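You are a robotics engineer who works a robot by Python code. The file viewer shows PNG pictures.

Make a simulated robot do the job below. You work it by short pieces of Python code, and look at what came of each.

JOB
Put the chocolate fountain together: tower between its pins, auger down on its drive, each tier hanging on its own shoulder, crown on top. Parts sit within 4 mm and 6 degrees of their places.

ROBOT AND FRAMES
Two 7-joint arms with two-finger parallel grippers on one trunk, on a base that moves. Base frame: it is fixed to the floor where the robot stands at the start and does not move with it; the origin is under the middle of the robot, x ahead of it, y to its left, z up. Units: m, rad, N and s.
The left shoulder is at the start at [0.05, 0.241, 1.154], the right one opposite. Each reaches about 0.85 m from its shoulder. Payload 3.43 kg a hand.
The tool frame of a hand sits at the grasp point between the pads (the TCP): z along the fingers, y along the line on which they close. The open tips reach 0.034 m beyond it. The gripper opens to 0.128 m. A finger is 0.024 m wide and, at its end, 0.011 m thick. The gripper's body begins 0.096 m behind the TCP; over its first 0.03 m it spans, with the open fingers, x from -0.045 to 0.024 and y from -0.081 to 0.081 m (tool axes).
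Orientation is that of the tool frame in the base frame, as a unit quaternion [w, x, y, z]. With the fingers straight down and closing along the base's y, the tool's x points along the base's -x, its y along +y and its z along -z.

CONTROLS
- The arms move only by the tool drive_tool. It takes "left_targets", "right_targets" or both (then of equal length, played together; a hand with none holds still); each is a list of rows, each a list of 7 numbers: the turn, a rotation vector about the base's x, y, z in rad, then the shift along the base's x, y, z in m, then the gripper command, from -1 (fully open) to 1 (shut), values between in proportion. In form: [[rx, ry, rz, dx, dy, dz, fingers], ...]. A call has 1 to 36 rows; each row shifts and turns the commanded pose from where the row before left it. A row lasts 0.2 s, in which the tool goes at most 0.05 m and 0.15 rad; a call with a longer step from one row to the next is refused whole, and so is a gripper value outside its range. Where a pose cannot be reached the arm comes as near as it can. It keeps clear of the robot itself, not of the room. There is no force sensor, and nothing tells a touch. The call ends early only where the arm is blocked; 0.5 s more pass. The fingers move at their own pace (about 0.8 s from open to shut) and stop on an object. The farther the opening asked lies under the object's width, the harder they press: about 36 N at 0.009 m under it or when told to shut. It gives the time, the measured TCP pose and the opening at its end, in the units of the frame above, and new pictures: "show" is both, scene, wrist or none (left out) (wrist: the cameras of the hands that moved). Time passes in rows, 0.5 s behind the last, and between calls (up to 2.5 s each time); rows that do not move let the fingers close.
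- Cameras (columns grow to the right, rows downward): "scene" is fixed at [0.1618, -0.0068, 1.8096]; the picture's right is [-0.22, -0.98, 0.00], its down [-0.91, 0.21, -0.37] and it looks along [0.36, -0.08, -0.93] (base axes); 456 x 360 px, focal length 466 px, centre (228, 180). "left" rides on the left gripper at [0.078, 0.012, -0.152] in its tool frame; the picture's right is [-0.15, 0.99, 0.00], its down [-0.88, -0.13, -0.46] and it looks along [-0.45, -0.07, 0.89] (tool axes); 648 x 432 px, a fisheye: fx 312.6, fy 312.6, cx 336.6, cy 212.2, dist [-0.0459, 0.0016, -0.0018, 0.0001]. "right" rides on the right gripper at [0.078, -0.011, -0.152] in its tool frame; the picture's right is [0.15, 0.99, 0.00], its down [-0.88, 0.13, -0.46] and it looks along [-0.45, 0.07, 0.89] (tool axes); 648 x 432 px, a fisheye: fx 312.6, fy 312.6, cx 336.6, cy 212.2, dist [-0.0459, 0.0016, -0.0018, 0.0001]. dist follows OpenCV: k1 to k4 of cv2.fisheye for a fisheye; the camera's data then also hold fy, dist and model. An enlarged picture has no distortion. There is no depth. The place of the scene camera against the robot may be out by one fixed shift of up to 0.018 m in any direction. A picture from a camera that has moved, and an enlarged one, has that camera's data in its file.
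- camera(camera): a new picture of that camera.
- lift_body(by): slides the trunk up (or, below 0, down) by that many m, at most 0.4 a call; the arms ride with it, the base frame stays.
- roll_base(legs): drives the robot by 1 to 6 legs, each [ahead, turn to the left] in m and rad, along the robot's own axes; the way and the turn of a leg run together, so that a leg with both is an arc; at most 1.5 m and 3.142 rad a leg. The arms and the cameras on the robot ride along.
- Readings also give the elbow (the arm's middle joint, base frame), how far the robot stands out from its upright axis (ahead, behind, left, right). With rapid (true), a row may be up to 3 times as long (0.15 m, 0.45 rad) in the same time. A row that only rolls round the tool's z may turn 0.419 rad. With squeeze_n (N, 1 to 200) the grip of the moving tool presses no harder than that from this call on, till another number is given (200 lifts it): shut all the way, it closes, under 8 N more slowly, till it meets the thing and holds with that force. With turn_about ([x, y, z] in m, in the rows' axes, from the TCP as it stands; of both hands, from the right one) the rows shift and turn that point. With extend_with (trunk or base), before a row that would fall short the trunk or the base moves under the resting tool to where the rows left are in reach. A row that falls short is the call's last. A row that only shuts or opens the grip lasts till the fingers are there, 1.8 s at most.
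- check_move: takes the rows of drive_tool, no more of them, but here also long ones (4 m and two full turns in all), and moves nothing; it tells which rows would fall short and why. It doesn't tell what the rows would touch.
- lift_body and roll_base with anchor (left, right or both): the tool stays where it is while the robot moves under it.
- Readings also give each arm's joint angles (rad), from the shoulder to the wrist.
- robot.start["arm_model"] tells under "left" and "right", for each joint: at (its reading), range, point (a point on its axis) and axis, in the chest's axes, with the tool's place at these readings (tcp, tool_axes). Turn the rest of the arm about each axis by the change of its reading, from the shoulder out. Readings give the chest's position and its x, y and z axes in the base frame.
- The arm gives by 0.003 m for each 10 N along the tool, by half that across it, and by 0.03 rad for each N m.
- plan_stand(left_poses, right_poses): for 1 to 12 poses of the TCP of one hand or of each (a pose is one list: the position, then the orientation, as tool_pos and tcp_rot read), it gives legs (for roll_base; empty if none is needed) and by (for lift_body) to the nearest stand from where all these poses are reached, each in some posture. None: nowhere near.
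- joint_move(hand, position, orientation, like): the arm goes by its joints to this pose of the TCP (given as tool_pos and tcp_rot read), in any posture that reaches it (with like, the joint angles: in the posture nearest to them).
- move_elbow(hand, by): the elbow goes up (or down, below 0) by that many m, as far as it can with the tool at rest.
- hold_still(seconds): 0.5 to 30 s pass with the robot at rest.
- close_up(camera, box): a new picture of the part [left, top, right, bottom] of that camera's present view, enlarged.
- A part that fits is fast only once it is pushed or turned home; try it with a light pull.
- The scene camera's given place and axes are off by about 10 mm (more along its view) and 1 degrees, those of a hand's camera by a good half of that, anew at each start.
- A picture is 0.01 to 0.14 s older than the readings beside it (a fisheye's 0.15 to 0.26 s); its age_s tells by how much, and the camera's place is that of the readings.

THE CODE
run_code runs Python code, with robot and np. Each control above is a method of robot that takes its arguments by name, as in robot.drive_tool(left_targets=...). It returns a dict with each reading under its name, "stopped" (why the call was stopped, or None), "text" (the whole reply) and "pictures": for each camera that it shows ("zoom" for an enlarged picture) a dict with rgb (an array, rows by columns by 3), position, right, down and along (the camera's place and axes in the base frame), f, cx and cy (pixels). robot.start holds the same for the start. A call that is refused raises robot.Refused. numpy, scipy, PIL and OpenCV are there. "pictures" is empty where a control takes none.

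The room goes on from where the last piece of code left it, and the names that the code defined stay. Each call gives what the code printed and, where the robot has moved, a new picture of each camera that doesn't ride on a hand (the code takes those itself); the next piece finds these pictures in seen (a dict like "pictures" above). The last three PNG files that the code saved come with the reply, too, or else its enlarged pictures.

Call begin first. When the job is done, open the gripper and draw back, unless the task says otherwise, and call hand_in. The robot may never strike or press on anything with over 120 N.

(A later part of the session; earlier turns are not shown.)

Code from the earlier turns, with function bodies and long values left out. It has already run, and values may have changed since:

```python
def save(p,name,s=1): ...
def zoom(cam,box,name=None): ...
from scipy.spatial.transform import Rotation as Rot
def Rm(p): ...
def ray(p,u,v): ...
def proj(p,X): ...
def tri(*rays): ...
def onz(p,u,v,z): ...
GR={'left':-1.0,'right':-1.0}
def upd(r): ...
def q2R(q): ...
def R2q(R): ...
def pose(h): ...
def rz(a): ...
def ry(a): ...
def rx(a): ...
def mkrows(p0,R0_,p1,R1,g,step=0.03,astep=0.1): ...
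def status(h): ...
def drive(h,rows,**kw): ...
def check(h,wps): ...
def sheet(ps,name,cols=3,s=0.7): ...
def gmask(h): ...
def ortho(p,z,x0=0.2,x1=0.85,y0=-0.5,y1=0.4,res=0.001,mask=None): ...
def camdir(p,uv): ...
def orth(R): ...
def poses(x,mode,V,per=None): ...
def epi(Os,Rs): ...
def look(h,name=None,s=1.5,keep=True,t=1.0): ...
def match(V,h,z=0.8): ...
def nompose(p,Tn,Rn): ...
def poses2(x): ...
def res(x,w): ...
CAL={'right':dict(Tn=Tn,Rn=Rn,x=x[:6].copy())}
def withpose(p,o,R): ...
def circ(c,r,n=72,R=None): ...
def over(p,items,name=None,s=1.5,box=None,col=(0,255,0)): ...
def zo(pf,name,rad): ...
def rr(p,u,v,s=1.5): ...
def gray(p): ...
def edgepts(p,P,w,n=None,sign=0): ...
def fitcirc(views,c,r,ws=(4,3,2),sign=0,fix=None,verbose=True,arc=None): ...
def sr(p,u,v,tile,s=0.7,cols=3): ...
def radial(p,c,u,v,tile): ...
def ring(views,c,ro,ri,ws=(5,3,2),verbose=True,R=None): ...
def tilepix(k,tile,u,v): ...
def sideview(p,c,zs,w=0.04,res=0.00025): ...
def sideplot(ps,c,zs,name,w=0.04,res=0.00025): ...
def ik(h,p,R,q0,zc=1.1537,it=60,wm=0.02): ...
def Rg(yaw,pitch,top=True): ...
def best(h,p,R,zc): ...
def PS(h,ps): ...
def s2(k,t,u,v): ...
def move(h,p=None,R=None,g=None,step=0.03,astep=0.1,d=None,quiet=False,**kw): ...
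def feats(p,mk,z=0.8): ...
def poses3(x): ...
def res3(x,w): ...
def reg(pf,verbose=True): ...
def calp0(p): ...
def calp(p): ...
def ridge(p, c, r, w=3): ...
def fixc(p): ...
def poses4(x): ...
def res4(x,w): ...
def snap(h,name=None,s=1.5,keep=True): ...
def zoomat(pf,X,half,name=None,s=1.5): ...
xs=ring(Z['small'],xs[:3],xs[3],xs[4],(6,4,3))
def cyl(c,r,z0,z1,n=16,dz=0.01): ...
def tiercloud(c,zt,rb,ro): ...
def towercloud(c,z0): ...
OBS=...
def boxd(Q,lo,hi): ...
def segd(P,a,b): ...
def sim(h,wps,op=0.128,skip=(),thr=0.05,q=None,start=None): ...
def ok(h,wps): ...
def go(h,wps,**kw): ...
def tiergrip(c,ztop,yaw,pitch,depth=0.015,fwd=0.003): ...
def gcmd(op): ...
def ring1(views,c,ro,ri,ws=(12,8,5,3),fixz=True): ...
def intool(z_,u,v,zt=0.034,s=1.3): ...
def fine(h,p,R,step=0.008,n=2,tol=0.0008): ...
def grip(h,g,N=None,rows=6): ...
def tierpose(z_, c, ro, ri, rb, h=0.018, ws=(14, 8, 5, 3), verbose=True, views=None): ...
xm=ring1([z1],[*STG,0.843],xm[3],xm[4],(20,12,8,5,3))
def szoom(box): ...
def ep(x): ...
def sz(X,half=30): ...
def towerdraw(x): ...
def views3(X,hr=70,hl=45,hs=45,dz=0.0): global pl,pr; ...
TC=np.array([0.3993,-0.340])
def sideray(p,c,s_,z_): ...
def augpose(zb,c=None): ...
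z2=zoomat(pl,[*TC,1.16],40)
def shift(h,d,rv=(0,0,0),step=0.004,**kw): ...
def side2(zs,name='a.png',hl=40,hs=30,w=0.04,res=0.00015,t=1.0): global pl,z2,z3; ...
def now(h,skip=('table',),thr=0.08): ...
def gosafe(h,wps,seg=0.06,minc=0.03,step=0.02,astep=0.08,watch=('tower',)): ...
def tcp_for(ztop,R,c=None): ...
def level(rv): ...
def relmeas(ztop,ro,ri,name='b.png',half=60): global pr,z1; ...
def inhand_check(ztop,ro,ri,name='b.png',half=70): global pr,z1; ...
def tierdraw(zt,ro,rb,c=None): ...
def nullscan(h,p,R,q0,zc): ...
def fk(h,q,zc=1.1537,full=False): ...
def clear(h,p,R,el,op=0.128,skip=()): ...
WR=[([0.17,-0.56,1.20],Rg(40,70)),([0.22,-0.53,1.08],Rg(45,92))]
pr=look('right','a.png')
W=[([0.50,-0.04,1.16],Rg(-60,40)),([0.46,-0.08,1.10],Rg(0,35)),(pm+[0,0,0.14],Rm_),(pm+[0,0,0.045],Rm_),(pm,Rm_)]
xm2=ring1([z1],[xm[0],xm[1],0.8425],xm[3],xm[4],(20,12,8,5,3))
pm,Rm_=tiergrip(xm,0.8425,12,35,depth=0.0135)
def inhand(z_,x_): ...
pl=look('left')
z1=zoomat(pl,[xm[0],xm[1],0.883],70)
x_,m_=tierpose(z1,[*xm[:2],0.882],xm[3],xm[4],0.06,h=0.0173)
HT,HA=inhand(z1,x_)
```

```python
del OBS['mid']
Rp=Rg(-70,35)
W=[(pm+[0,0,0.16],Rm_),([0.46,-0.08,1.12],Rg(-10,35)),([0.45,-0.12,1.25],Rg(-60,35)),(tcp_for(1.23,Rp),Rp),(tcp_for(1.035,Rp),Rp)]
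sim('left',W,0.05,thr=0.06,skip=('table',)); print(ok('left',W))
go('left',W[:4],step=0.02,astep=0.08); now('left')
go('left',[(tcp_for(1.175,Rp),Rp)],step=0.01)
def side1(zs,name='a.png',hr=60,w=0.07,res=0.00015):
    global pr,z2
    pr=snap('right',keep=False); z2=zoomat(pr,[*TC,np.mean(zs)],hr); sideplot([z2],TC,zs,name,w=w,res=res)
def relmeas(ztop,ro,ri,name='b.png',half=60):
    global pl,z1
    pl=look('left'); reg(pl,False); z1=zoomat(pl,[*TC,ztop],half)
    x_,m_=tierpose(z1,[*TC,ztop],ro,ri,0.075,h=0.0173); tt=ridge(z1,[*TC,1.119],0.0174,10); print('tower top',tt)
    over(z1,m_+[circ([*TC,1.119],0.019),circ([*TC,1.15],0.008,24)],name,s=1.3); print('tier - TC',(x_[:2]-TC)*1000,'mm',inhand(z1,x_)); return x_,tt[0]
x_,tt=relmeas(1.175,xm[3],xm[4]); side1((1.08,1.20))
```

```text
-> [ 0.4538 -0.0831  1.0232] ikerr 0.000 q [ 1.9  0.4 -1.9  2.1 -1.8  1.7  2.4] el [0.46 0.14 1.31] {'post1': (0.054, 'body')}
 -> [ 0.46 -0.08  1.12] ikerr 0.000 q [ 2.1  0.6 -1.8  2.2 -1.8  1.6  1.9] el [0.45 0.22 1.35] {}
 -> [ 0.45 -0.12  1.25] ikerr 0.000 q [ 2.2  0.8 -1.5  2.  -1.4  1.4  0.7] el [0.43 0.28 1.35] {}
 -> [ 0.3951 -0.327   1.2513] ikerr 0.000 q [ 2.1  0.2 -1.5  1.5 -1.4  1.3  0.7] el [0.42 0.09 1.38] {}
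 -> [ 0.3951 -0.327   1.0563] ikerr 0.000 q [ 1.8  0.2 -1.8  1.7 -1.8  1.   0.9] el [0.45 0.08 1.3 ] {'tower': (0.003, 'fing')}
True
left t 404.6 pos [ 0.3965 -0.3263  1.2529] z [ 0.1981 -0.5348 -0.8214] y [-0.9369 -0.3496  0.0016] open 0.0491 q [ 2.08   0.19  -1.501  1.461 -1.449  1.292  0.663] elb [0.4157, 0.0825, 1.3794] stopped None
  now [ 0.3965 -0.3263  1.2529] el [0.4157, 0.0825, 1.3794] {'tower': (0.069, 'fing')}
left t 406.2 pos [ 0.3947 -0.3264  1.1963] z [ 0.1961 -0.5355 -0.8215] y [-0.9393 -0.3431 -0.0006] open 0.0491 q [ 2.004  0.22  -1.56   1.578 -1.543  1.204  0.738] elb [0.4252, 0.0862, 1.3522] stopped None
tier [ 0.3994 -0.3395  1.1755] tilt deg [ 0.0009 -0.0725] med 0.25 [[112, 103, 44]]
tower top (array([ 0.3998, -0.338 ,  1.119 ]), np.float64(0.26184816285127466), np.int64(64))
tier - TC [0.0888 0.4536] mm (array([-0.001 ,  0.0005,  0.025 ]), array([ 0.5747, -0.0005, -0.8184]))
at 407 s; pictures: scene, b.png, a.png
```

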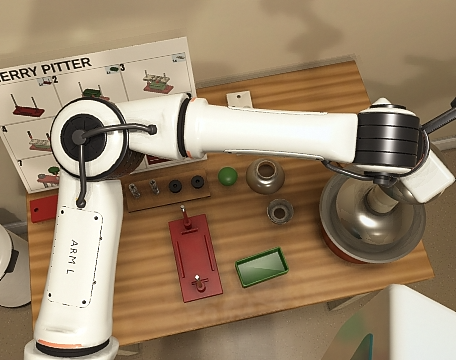

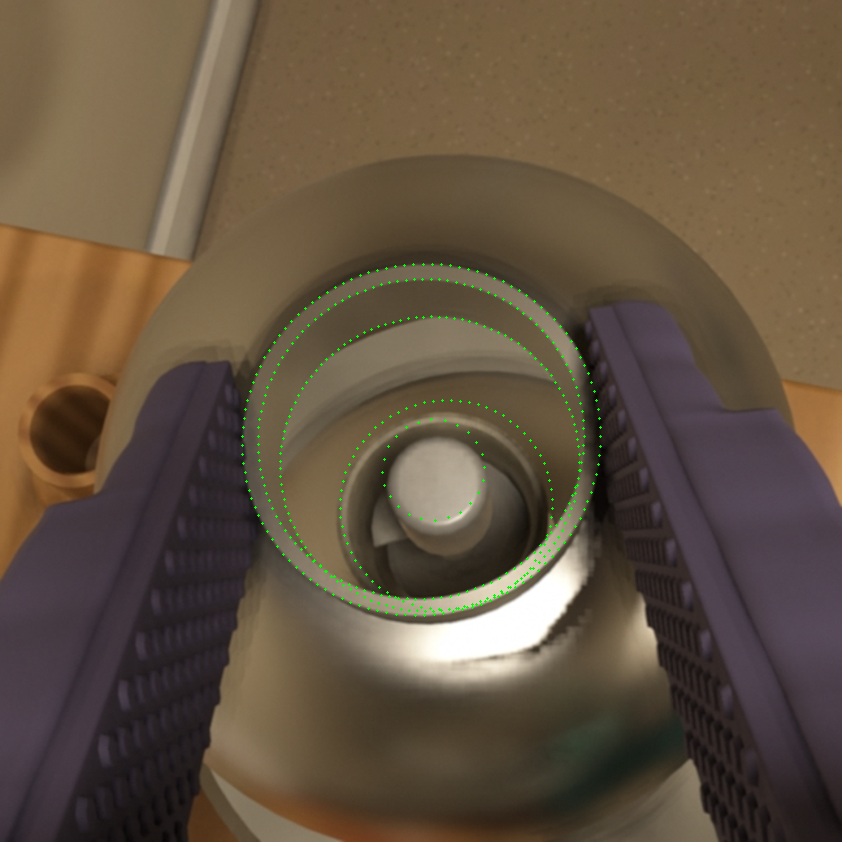

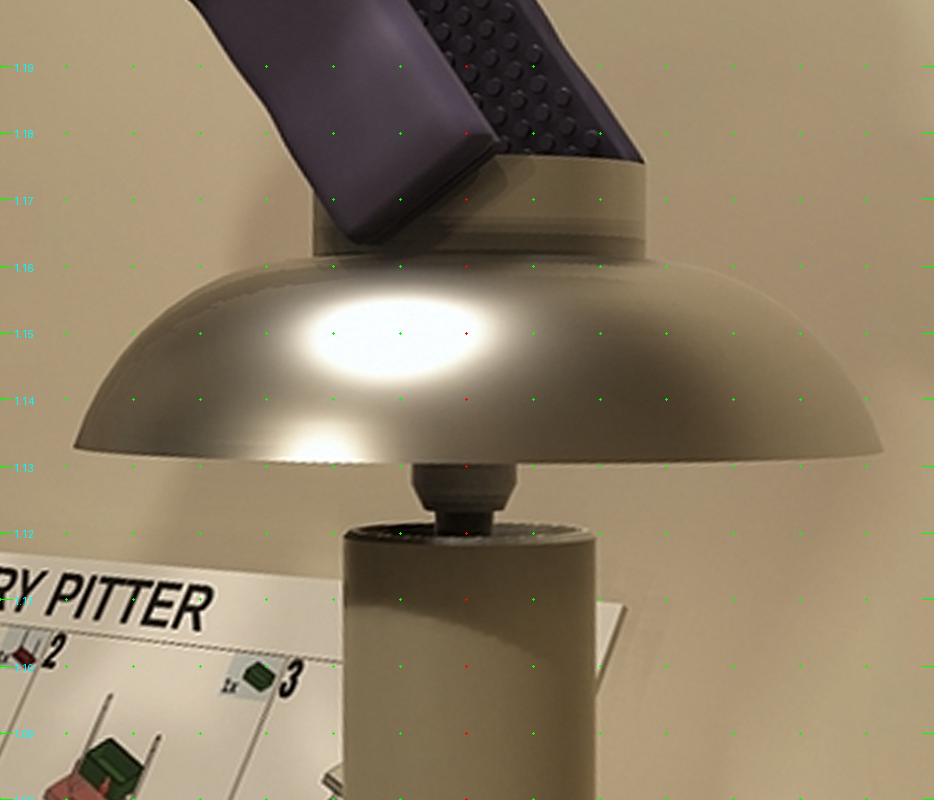

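```python
shift('left',[-0.0002,0.0016,0]); shift('left',[0,0,-0.033],step=0.006)
x_,tt=relmeas(1.142,xm[3],xm[4]); print((x_[:2]-tt[:2])*1000); side1((1.06,1.17))
```

```text
left t 407.6 pos [ 0.3939 -0.3267  1.1959] z [ 0.1977 -0.539  -0.8188] y [-0.9396 -0.3423 -0.0016] open 0.0491 q [ 2.004  0.229 -1.56   1.595 -1.55   1.197  0.749] elb [0.4288, 0.0877, 1.3529] stopped None
left t 409.3 pos [ 0.3935 -0.3255  1.1625] z [ 0.1977 -0.539  -0.8188] y [-0.9396 -0.3423 -0.0016] open 0.0491 q [ 1.957  0.239 -1.6    1.649 -1.618  1.15   0.798] elb [0.4361, 0.0878, 1.3395] stopped None
tier [ 0.3982 -0.3385  1.1419] tilt deg [-0.0458 -0.1405] med 0.25 [[115, 89, 35]]
tower top (array([ 0.3987, -0.3389,  1.119 ]), np.float64(0.7768328969797045), np.int64(90))
tier - TC [-1.1448  1.4686] mm (array([-0.001 ,  0.0005,  0.0252]), array([ 0.5737,  0.001 , -0.8191]))
[-0.5747  0.3254]
at 410 s; pictures: scene, b.png, a.png
```

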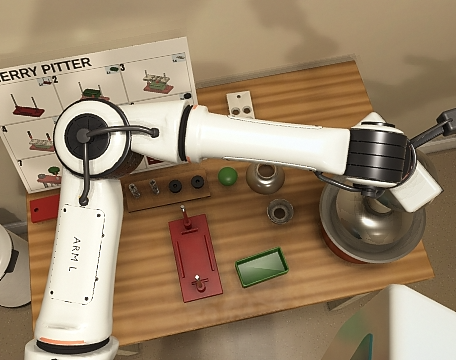

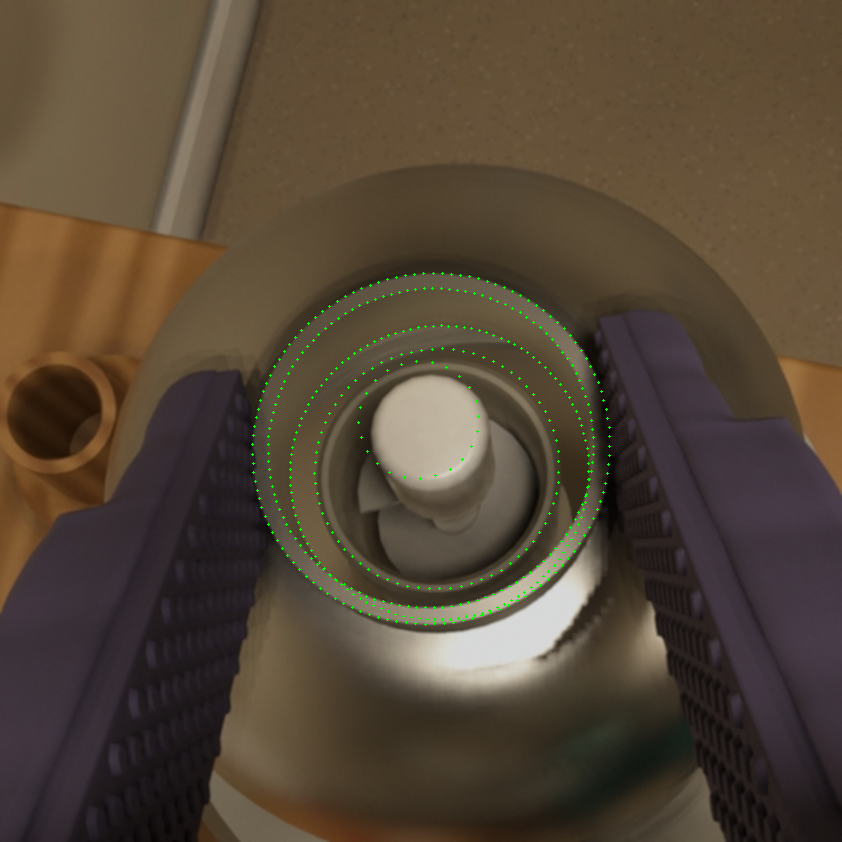

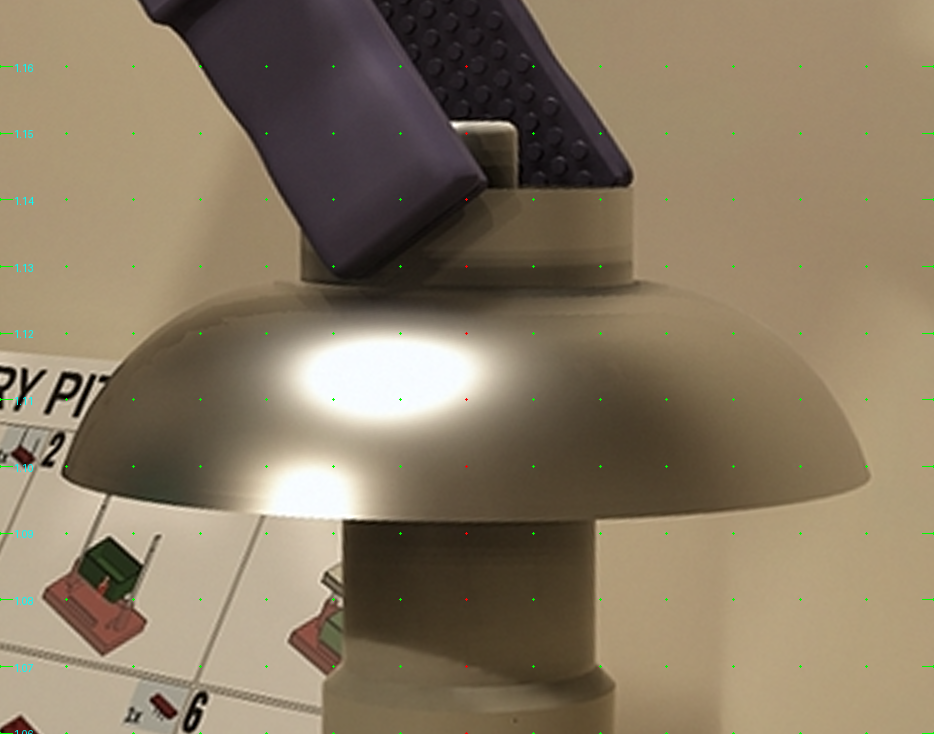

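```python
shift('left',[0.0004,-0.0001,-0.03],step=0.005); shift('left',[0,0,-0.019],step=0.005)
x_,tt=relmeas(1.093,xm[3],xm[4]); print((x_[:2]-tt[:2])*1000); side1((1.02,1.16))
```

```text
left t 412.0 pos [ 0.3948 -0.3267  1.1323] z [ 0.1977 -0.539  -0.8188] y [-0.9396 -0.3423 -0.0016] open 0.0491 q [ 1.922  0.243 -1.653  1.684 -1.674  1.096  0.836] elb [0.4412, 0.0879, 1.3282] stopped None
left t 413.0 pos [ 0.3959 -0.3261  1.1129] z [ 0.198  -0.5412 -0.8172] y [-0.9397 -0.3421 -0.0011] open 0.0491 q [ 1.892  0.243 -1.677  1.7   -1.719  1.072  0.862] elb [0.4406, 0.0832, 1.3179] stopped None
tier [ 0.4005 -0.3381  1.0957] tilt deg [-9.8954  2.6683] med 0.48 [[77, 81, 18]]
tower top (array([ 0.3996, -0.338 ,  1.119 ]), np.float64(0.7213451457590414), np.int64(67))
tier - TC [1.1549 1.9176] mm (array([0.0011, 0.0004, 0.0217]), array([ 0.4468, -0.1034, -0.8886]))
[ 0.8664 -0.0579]
at 414 s; pictures: scene, b.png, a.png
```

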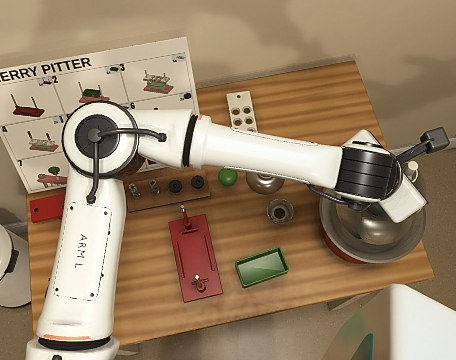

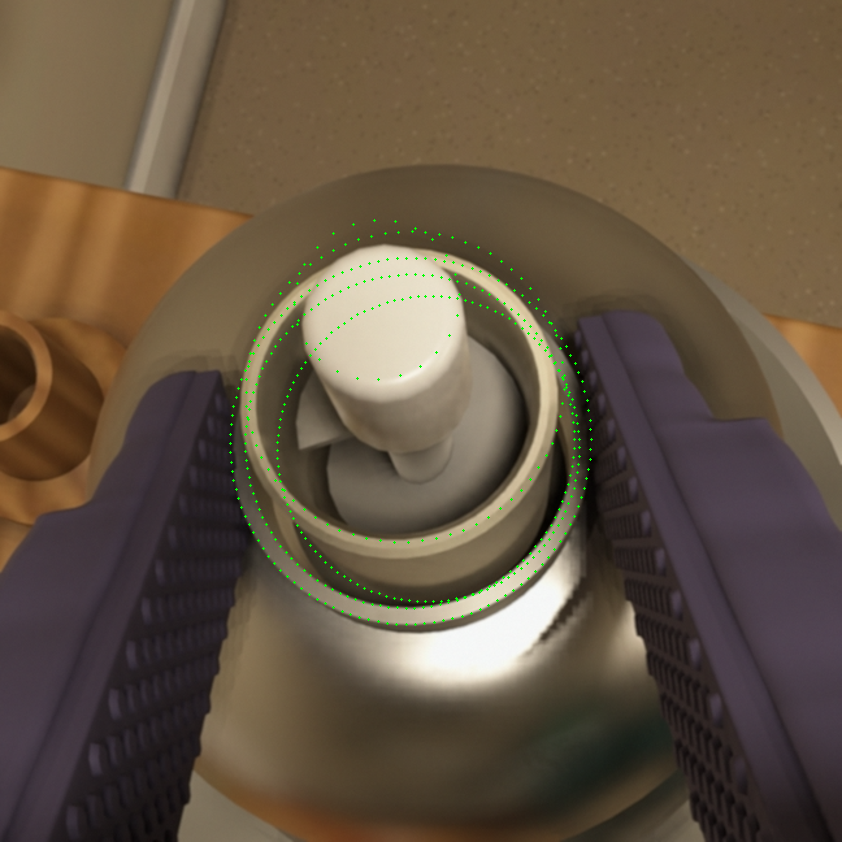

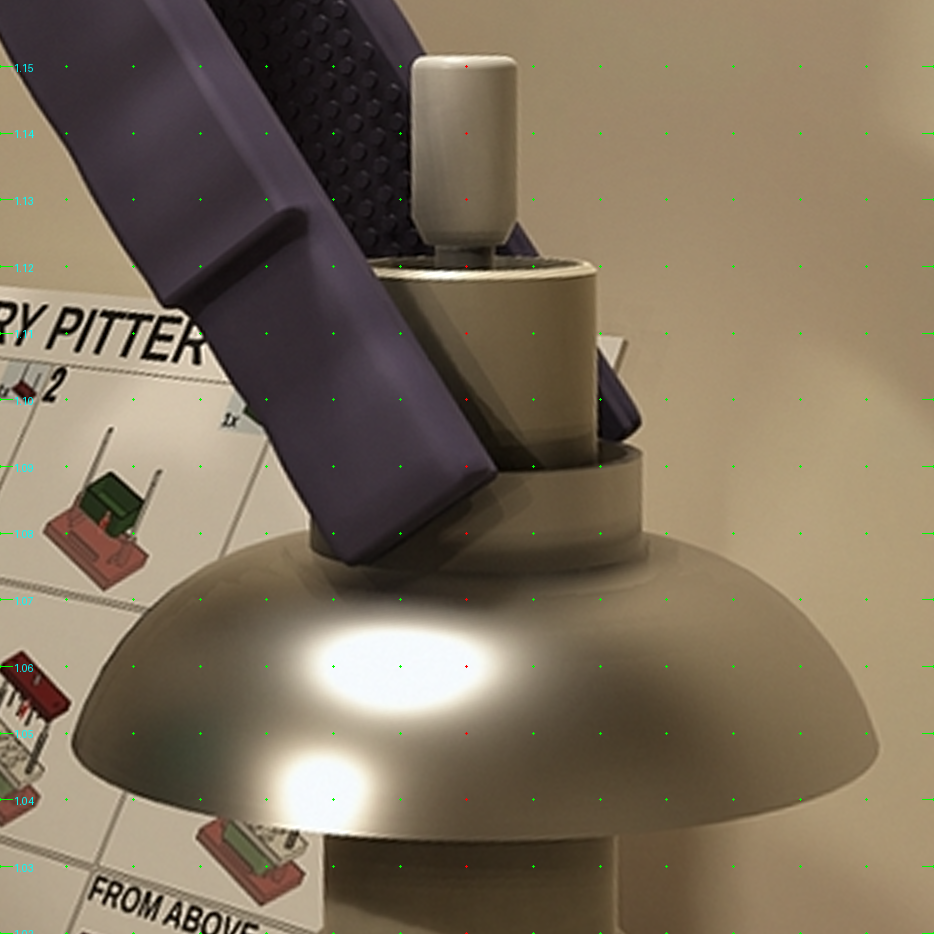

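```python
shift('left',[-0.0005,0.0004,0]); shift('left',[0,0,-0.022],step=0.003)
upd(robot.hold_still(seconds=0.6)); side1((0.98,1.16),'a.png',hr=70,res=0.00022)
assert abs(pose('left')[0][2]-(1.1129-0.022))<0.0025
shift('left',[0,0,-0.031],step=0.004)
upd(robot.hold_still(seconds=0.6)); side1((0.98,1.16),'b.png',hr=70,res=0.00022); now('left')
```

```text
left t 414.5 pos [ 0.3944 -0.3258  1.1141] z [ 0.1977 -0.539  -0.8188] y [-0.9396 -0.3423 -0.0016] open 0.0491 q [ 1.894  0.243 -1.676  1.703 -1.719  1.073  0.866] elb [0.4424, 0.0868, 1.3196] stopped None
left t 416.4 pos [ 0.3949 -0.3261  1.0908] z [ 0.1977 -0.539  -0.8188] y [-0.9396 -0.3423 -0.0016] open 0.0491 q [ 1.857  0.243 -1.705  1.721 -1.773  1.045  0.897] elb [0.4451, 0.0847, 1.312] stopped None
left t 419.1 pos [ 0.3951 -0.3254  1.0602] z [ 0.1977 -0.539  -0.8188] y [-0.9396 -0.3423 -0.0016] open 0.0491 q [ 1.806  0.241 -1.742  1.737 -1.85   1.011  0.937] elb [0.4501, 0.0808, 1.2946] stopped None
  now [ 0.3939 -0.3259  1.0608] el [0.4475, 0.082, 1.2921] {'tower': (0.002, 'fing')}
at 420 s; pictures: scene, a.png, b.png
```

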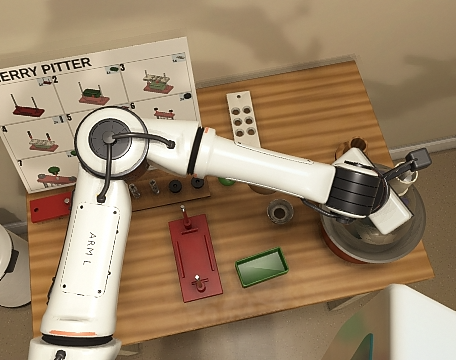

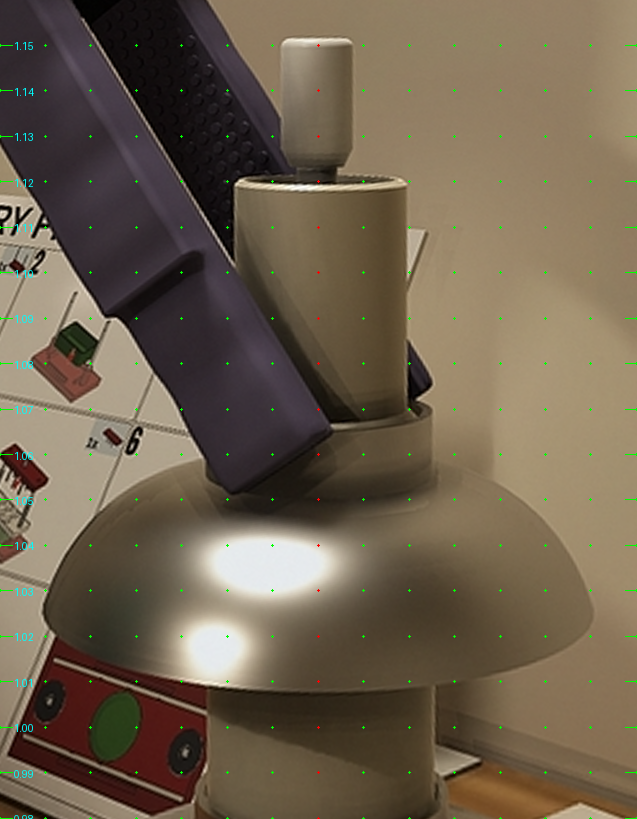

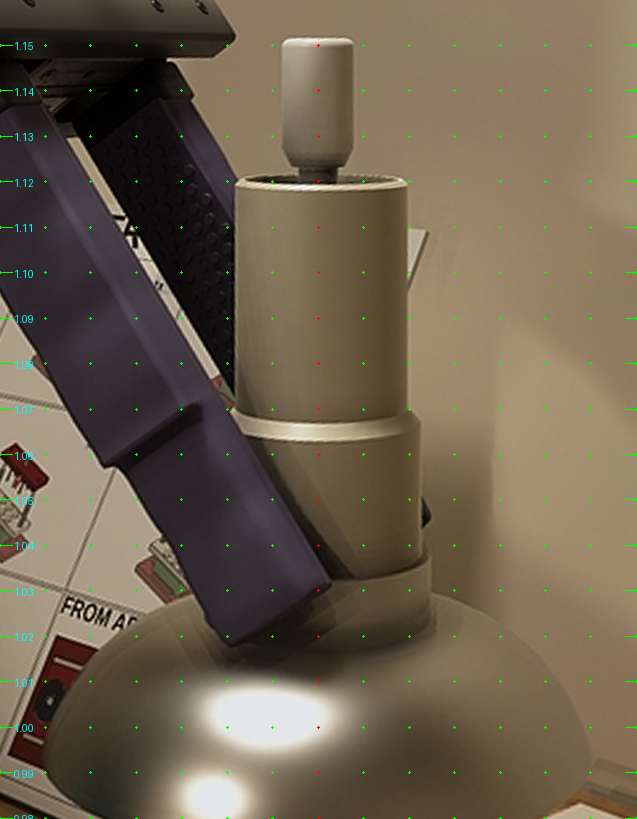

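```python
shift('left',[0,0,-0.0038],step=0.0015)
upd(robot.hold_still(seconds=0.6)); side1((0.98,1.16),'a.png',hr=70,res=0.00022)
grip('left',gcmd(0.06),rows=4); grip('left',gcmd(0.08),rows=4)
f=np.array([np.cos(np.radians(-70)),np.sin(np.radians(-70)),0])
shift('left',-0.01*f+[0,0,0.015],step=0.006); shift('left',-0.06*f+[0,0,0.04],step=0.015)
pl=look('left'); reg(pl,False); z1=zoomat(pl,[*TC,1.03],80); over(z1,tierdraw(1.036,0.0248,0.0605),'c.png',s=1.2)
side1((0.92,1.16),'b.png',hr=90,w=0.09,res=0.00025)
```

```text
left t 420.4 pos [ 0.3942 -0.3251  1.0579] z [ 0.2006 -0.5407 -0.817 ] y [-0.9394 -0.3429 -0.0037] open 0.0491 q [ 1.801  0.239 -1.747  1.737 -1.861  1.007  0.942] elb [0.4502, 0.0815, 1.2909] stopped None
left t 422.2 pos [ 0.3933 -0.3251  1.0567] z [ 0.2012 -0.5408 -0.8168] y [-0.9388 -0.3444 -0.0032] open 0.0599 q [ 1.799  0.241 -1.749  1.74  -1.866  1.005  0.948] elb [0.4501, 0.0816, 1.2905] stopped None
left t 423.6 pos [ 0.3933 -0.3252  1.0567] z [ 0.2012 -0.5408 -0.8168] y [-0.9388 -0.3444 -0.0032] open 0.0798 q [ 1.799  0.241 -1.749  1.74  -1.866  1.005  0.948] elb [0.4501, 0.0816, 1.2905] stopped None
left t 424.7 pos [ 0.3894 -0.3164  1.0718] z [ 0.2012 -0.5408 -0.8168] y [-0.9388 -0.3444 -0.0032] open 0.0798 q [ 1.838  0.264 -1.74   1.78  -1.834  1.019  0.955] elb [0.4495, 0.0899, 1.3039] stopped None
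left t 426.2 pos [ 0.3713 -0.2601  1.112 ] z [ 0.2012 -0.5408 -0.8168] y [-0.9388 -0.3444 -0.0032] open 0.0798 q [ 1.932  0.408 -1.674  2.002 -1.768  1.101  1.011] elb [0.4531, 0.137, 1.3277] stopped None
at 427 s; pictures: scene, a.png, c.png, b.png
```

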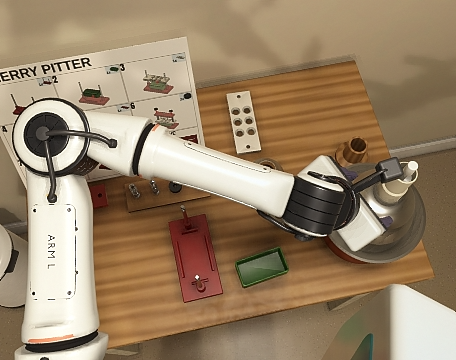

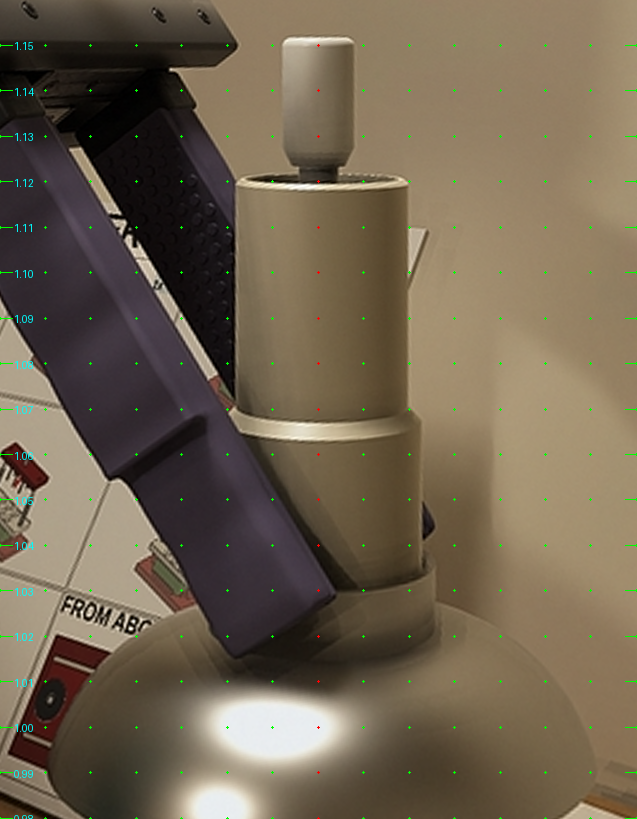

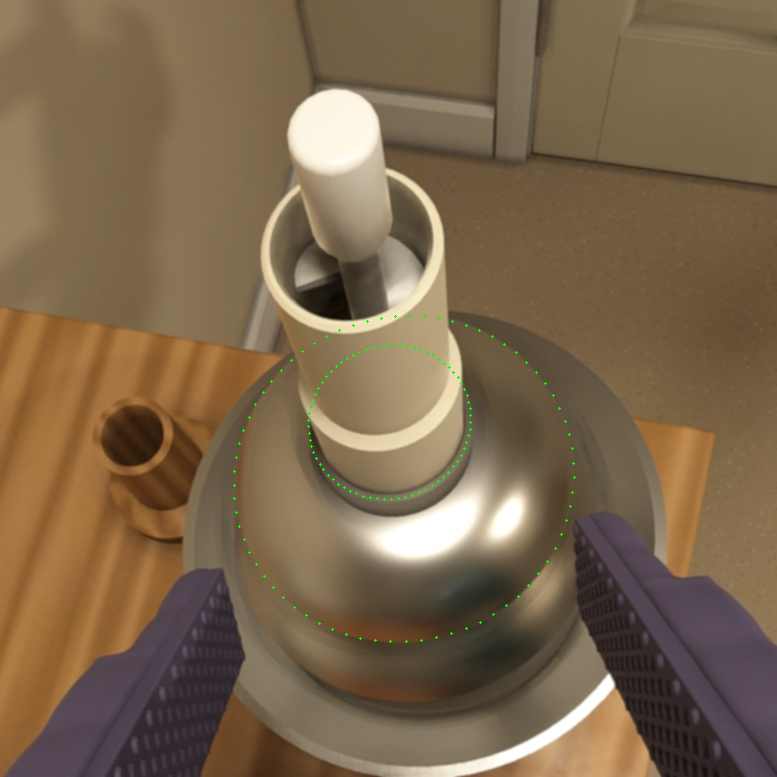

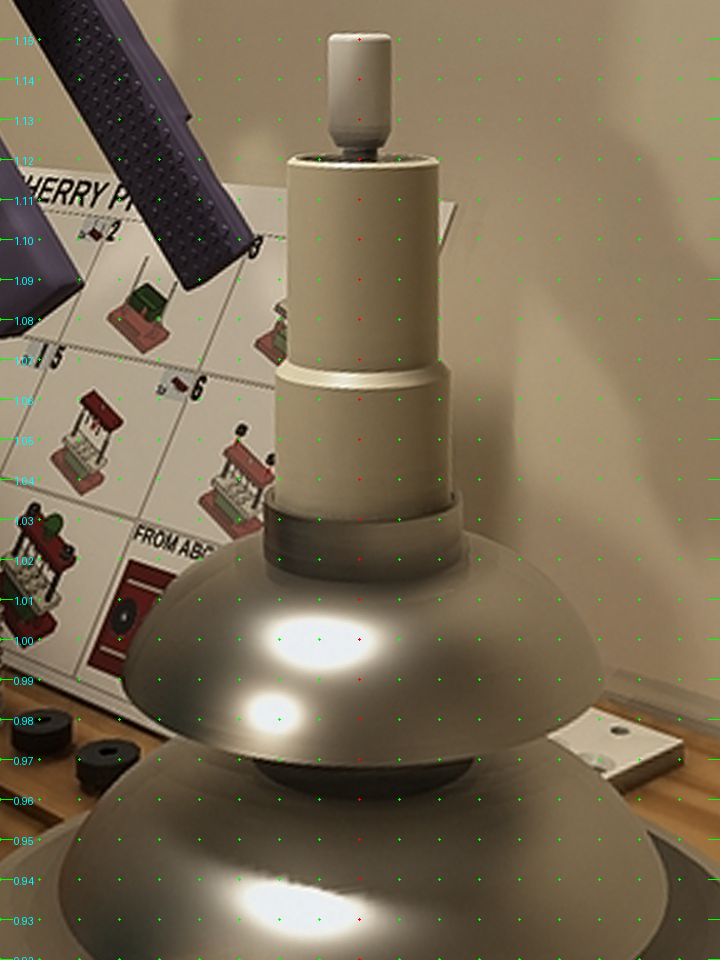

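```python
OBS['tower']=np.concatenate([OBS['tower'],tiercloud(TC,1.036,0.0605,0.025)])
ps,Rs_=tiergrip(xs,0.8425,-55,35,depth=0.0135)
GR['left']=gcmd(0.066)
W=[([0.40,-0.19,1.13],Rg(-65,35)),(ps+[-0.02,0,0.17],Rs_),(ps+[0,0,0.045],Rs_),(ps,Rs_)]
sim('left',W,0.066,thr=0.06,skip=('table',))
go('left',W[:2],step=0.025); gosafe('left',W[2:3],seg=0.07,step=0.015,watch=('tower','post1','post2'),minc=0.025)
pl=look('left','a.png'); reg(pl); z1=zoomat(pl,[xs[0],xs[1],0.843],60)
xs2=ring1([z1],[xs[0],xs[1],0.8425],xs[3],xs[4],(20,12,8,5,3)); over(z1,[circ(xs[:3],xs[3]),circ(xs[:3],xs[4])],'b.png',s=1.2)
```

```text
-> [ 0.4  -0.19  1.13] ikerr 0.000 q [ 2.   0.6 -1.7  2.2 -1.7  1.2  1. ] el [0.45 0.21 1.33] {'tower': (0.056, 'fing')}
 -> [ 0.535  -0.1574  1.0332] ikerr 0.000 q [ 1.8  0.8 -1.8  2.  -1.9  1.   0.9] el [0.46 0.25 1.27] {}
 -> [ 0.555  -0.1574  0.9082] ikerr 0.000 q [ 1.5  0.7 -1.9  1.8 -2.2  0.8  1. ] el [0.47 0.23 1.21] {'small': (0.032, 'fing'), 'crown': (0.053, 'fing'), 'ball': (0.051, 'fing')}
 -> [ 0.555  -0.1574  0.8632] ikerr 0.000 q [ 1.4  0.7 -1.9  1.7 -2.3  0.7  1. ] el [0.47 0.22 1.19] {'post2': (0.059, 'back'), 'small': (0.01, 'fing'), 'crown': (0.027, 'fing'), 'ball': (0.023, 'fing')}
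left t 430.5 pos [ 0.5342 -0.1564  1.0328] z [ 0.3254 -0.47   -0.8205] y [-0.8189 -0.574   0.004 ] open 0.066 q [ 1.784  0.799 -1.82   1.958 -1.922  0.984  0.867] elb [0.4655, 0.2505, 1.2655] stopped None
  now [ 0.5571 -0.1582  0.9097] el [0.4723, 0.2325, 1.2093] {'small': (0.034, 'fing'), 'crown': (0.056, 'fing'), 'ball': (0.052, 'fing')}
left t 433.3 pos [ 0.5571 -0.1582  0.9097] z [ 0.3285 -0.4689 -0.8199] y [-0.8174 -0.576   0.0019] open 0.066 q [ 1.55   0.745 -1.929  1.808 -2.19   0.773  0.941] elb [0.4723, 0.2325, 1.2093] stopped None
reg n 174 rot [-0.06  0.01 -0.04] mm [-0.1 -0.8 -0.1] med 0.41 0.15
ring1 [ 0.5622 -0.1686  0.8425  0.0219  0.0196] med 0.25 238
at 434 s; pictures: scene, a.png, b.png
```

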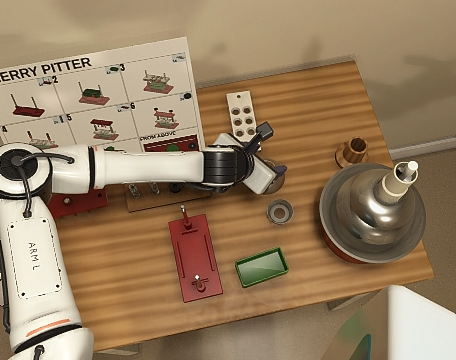

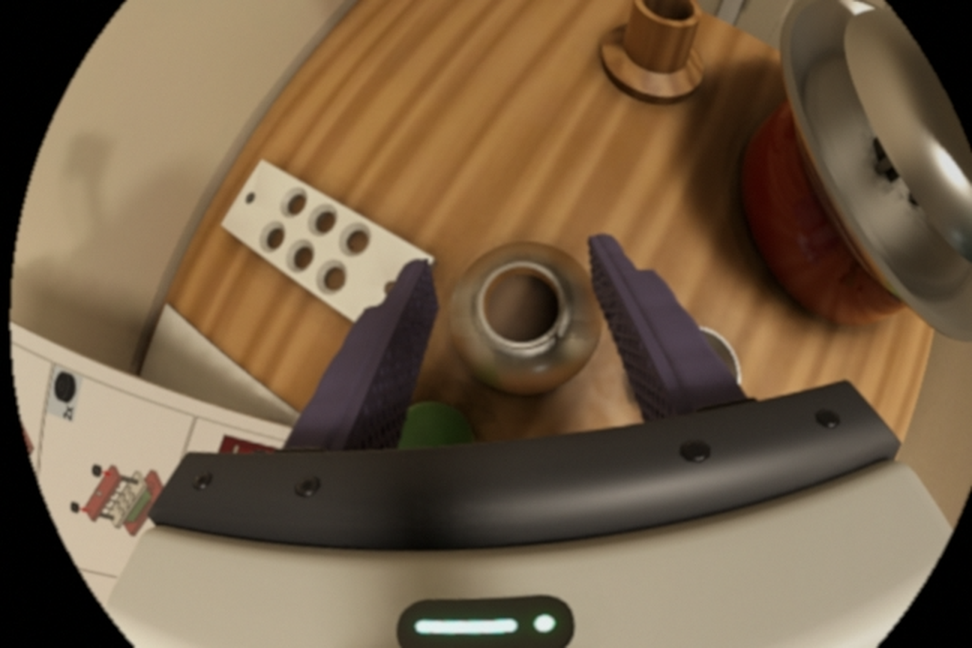

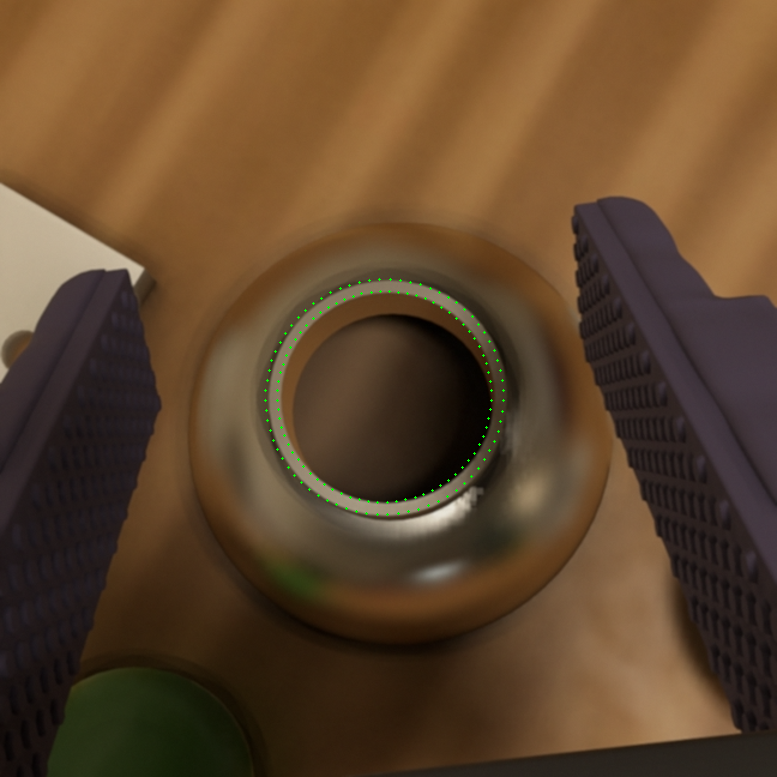

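```python
xs[:2]=xs2[:2]; ps,Rs_=tiergrip(xs,0.8425,-55,35,depth=0.0135)
fine('left',ps,Rs_,n=1)
grip('left',1.0,28,rows=7)
shift('left',[0,0,0.04],step=0.008)
pl=look('left'); z1=zoomat(pl,[xs[0],xs[1],0.883],65); x_,m_=tierpose(z1,[*xs[:2],0.882],xs[3],xs[4],0.046,h=0.0173); over(z1,m_,'a.png',s=1.2)
HT,HA=inhand(z1,x_); print(HT,HA)
```

```text
left t 436.9 pos [ 0.5546 -0.1576  0.8634] z [ 0.3264 -0.4661 -0.8223] y [-0.8175 -0.576   0.002 ] open 0.066 q [ 1.449  0.71  -1.946  1.74  -2.307  0.714  0.997] elb [0.4667, 0.2262, 1.1857] stopped None
left t 439.4 pos [ 0.5541 -0.1577  0.8629] z [ 0.328  -0.4696 -0.8197] y [-0.8189 -0.5739  0.0011] open 0.0429 q [ 1.445  0.709 -1.944  1.742 -2.313  0.717  0.998] elb [0.4696, 0.2234, 1.1843] stopped None
left t 440.8 pos [ 0.5544 -0.1587  0.9033] z [ 0.328  -0.4696 -0.8197] y [-0.8189 -0.5739  0.0011] open 0.0429 q [ 1.545  0.731 -1.955  1.801 -2.222  0.756  0.972] elb [0.4702, 0.234, 1.2119] stopped None
tier [ 0.5612 -0.1672  0.8823] tilt deg [-0.3285 -0.0625] med 0.25 [[108, 119, 58]]
[-0.0018  0.0004  0.024 ] [ 0.5674 -0.0014 -0.8235]
at 442 s; pictures: scene, a.png
```

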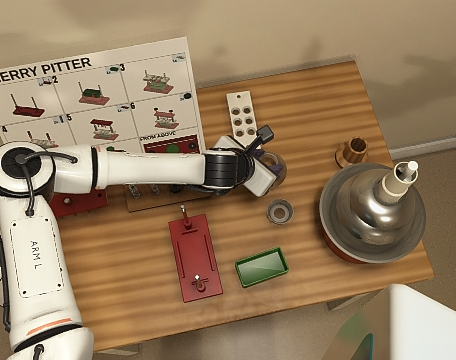

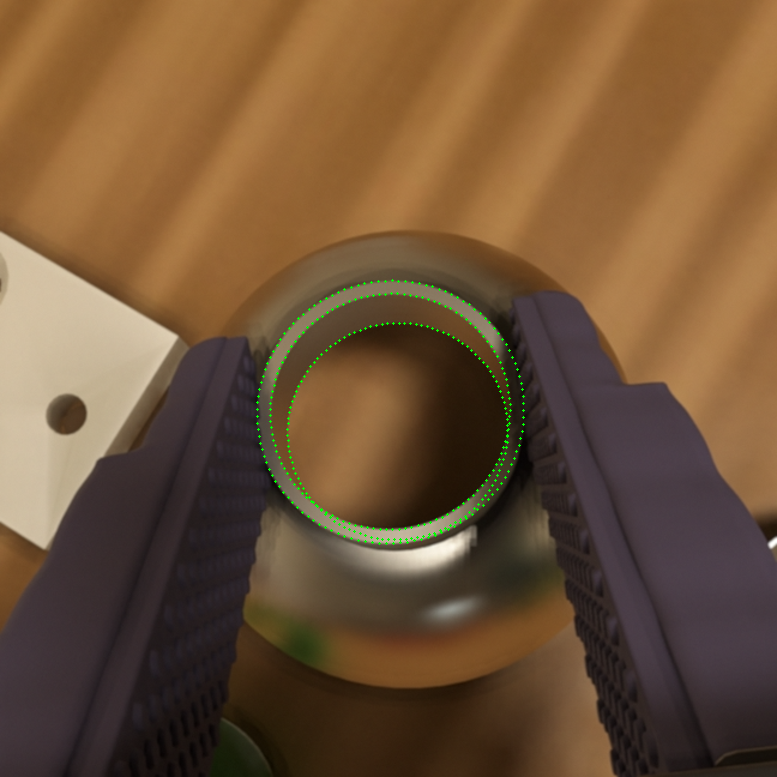

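```python
del OBS['small']
TC2=np.array([0.3993,-0.3388])
W=[(ps+[0,0,0.16],Rs_),([0.50,-0.18,1.24],Rp),(tcp_for(1.225,Rp,TC2),Rp),(tcp_for(1.085,Rp,TC2),Rp)]
sim('left',W,0.043,thr=0.06,skip=('table',))
go('left',W[:3],step=0.02,astep=0.08)
go('left',[(tcp_for(1.18,Rp,TC2),Rp)],step=0.01)
x_,tt=relmeas(1.18,xs[3],xs[4],'c.png')
assert np.linalg.norm(x_[:2]-TC2)<0.003
shift('left',[*(TC2-x_[:2]),0]); shift('left',[0,0,-(x_[2]-1.143)],step=0.006)
x_,tt=relmeas(1.143,xs[3],xs[4],half=45); print((x_[:2]-tt[:2])*1000); side1((1.06,1.17))
```

```text
-> [ 0.5545 -0.1576  1.0232] ikerr 0.000 q [ 1.8  0.8 -1.9  1.9 -1.9  0.9  0.8] el [0.46 0.25 1.27] {}
 -> [ 0.5  -0.18  1.24] ikerr 0.000 q [ 2.1  0.7 -1.6  1.7 -1.3  1.2  0.4] el [0.44 0.24 1.35] {}
 -> [ 0.3955 -0.3271  1.2457] ikerr 0.000 q [ 2.1  0.2 -1.6  1.5 -1.4  1.2  0.7] el [0.41 0.09 1.39] {'tower': (0.06, 'fing')}
 -> [ 0.3955 -0.3271  1.1057] ikerr 0.000 q [ 2.   0.2 -1.8  1.7 -1.7  1.   0.9] el [0.43 0.09 1.34] {'tower': (0.002, 'fing')}
left t 448.6 pos [ 0.397  -0.3259  1.2459] z [ 0.1982 -0.5466 -0.8136] y [-0.9405 -0.3398 -0.0009] open 0.0429 q [ 2.126  0.209 -1.581  1.499 -1.405  1.21   0.665] elb [0.4141, 0.091, 1.389] stopped None
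left t 449.9 pos [ 0.395  -0.3274  1.1998] z [ 0.1916 -0.5378 -0.821 ] y [-0.9407 -0.3394  0.0028] open 0.0429 q [ 2.084  0.22  -1.651  1.574 -1.457  1.126  0.724] elb [0.4181, 0.0916, 1.3743] stopped None
tier [ 0.3981 -0.339   1.1799] tilt deg [-0.4485  0.1229] med 0.24 [[113, 98, 43]]
tower top (array([ 0.3987, -0.3394,  1.119 ]), np.float64(0.2042652057565925), np.int64(39))
tier - TC [-1.1691  1.0248] mm (array([-0.0018,  0.0005,  0.0239]), array([ 0.565 , -0.0021, -0.8251]))
left t 451.5 pos [ 0.3965 -0.3268  1.201 ] z [ 0.191  -0.5377 -0.8212] y [-0.9412 -0.3379  0.0023] open 0.0429 q [ 2.084  0.222 -1.651  1.573 -1.456  1.129  0.719] elb [0.4181, 0.0916, 1.3743] stopped None
left t 453.2 pos [ 0.3956 -0.3267  1.1625] z [ 0.191  -0.5377 -0.8212] y [-0.9412 -0.3379  0.0023] open 0.0429 q [ 2.035  0.229 -1.696  1.634 -1.532  1.068  0.78 ] elb [0.4284, 0.0892, 1.3617] stopped None
tier [ 0.3994 -0.3386  1.1425] tilt deg [-0.2451  0.306 ] med 0.21 [[109, 103, 55]]
tower top (array([ 0.399, -0.339,  1.119]), np.float64(0.20979239244856274), np.int64(70))
tier - TC [0.0691 1.376 ] mm (array([-0.0017,  0.0004,  0.0239]), array([ 0.5688, -0.0046, -0.8225]))
[0.3954 0.3694]
at 454 s; pictures: scene, c.png, b.png, a.png
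```

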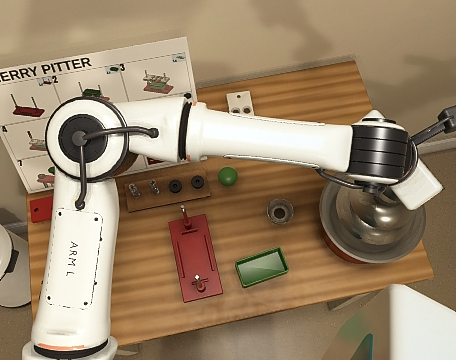

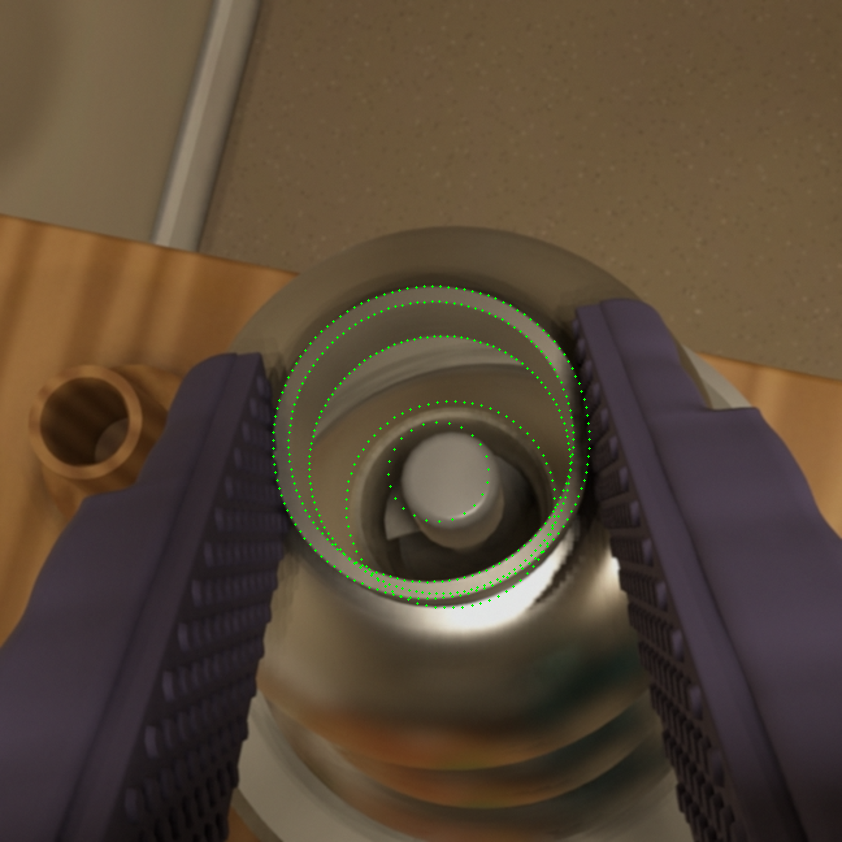

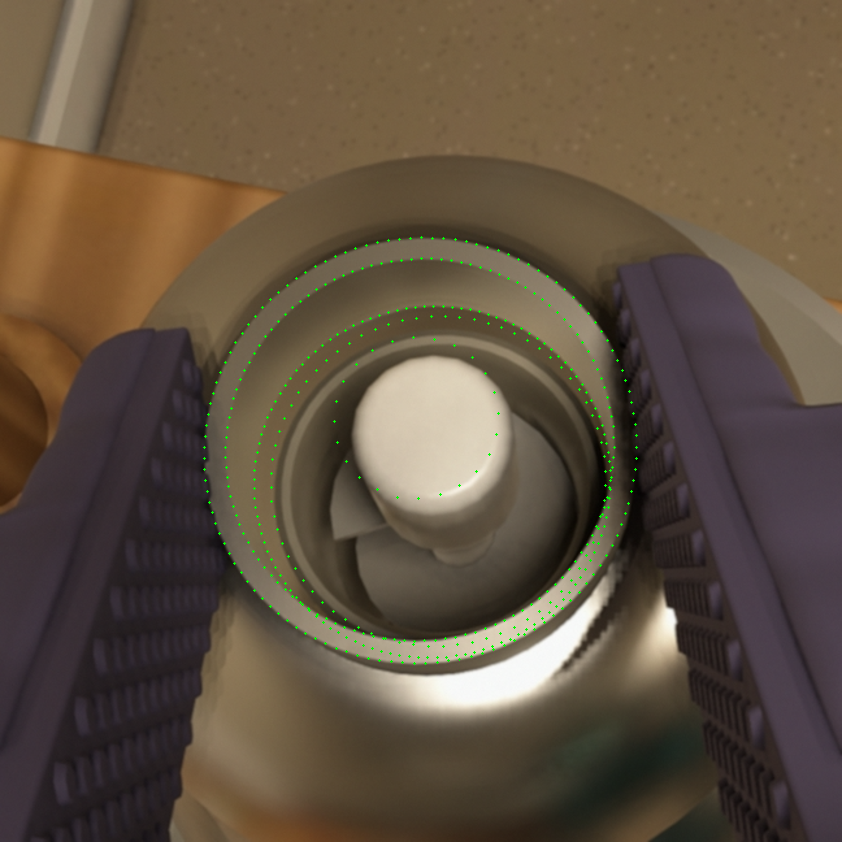

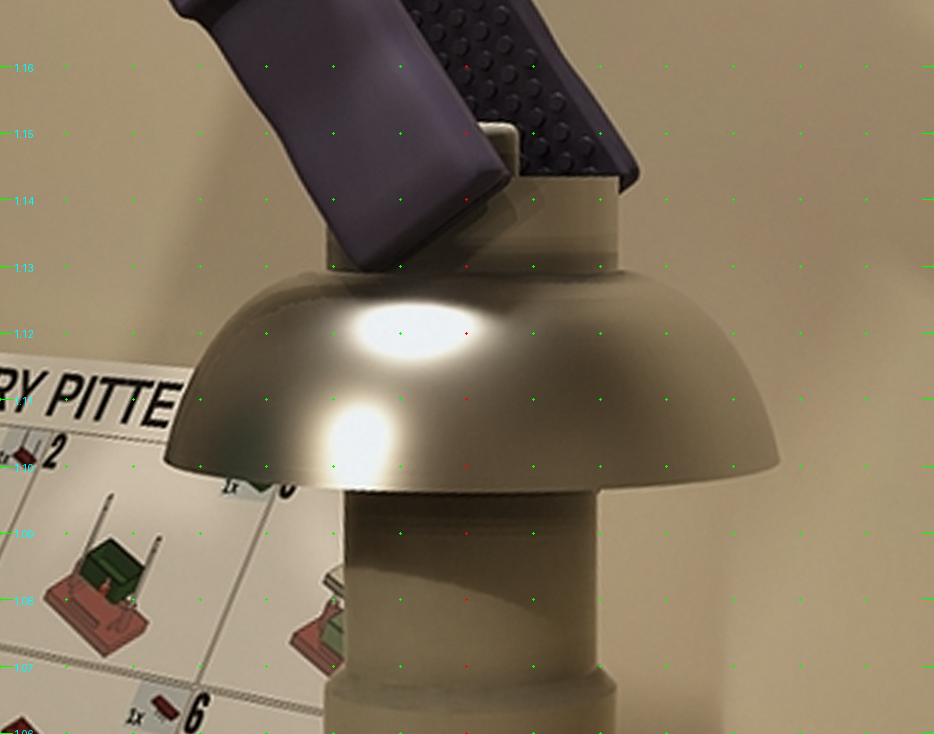

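```python
shift('left',[-0.0005,-0.0002,-0.003]); shift('left',[0,0,-0.011],step=0.0015)
upd(robot.hold_still(seconds=0.6)); side1((1.06,1.17)); pl=snap('left',keep=False); z1=zoomat(pl,[*TC,1.13],45,'b.png',1.2)
```

```text
left t 454.8 pos [ 0.396  -0.3275  1.1608] z [ 0.1916 -0.5378 -0.821 ] y [-0.9407 -0.3394  0.0028] open 0.0429 q [ 2.032  0.229 -1.7    1.635 -1.538  1.065  0.784] elb [0.4264, 0.0879, 1.3555] stopped None
left t 456.7 pos [ 0.3964 -0.3283  1.1495] z [ 0.1916 -0.5378 -0.821 ] y [-0.9407 -0.3394  0.0028] open 0.0429 q [ 2.016  0.229 -1.714  1.649 -1.562  1.047  0.801] elb [0.4279, 0.0882, 1.3553] stopped None
at 457 s; pictures: scene, a.png, b.png
```

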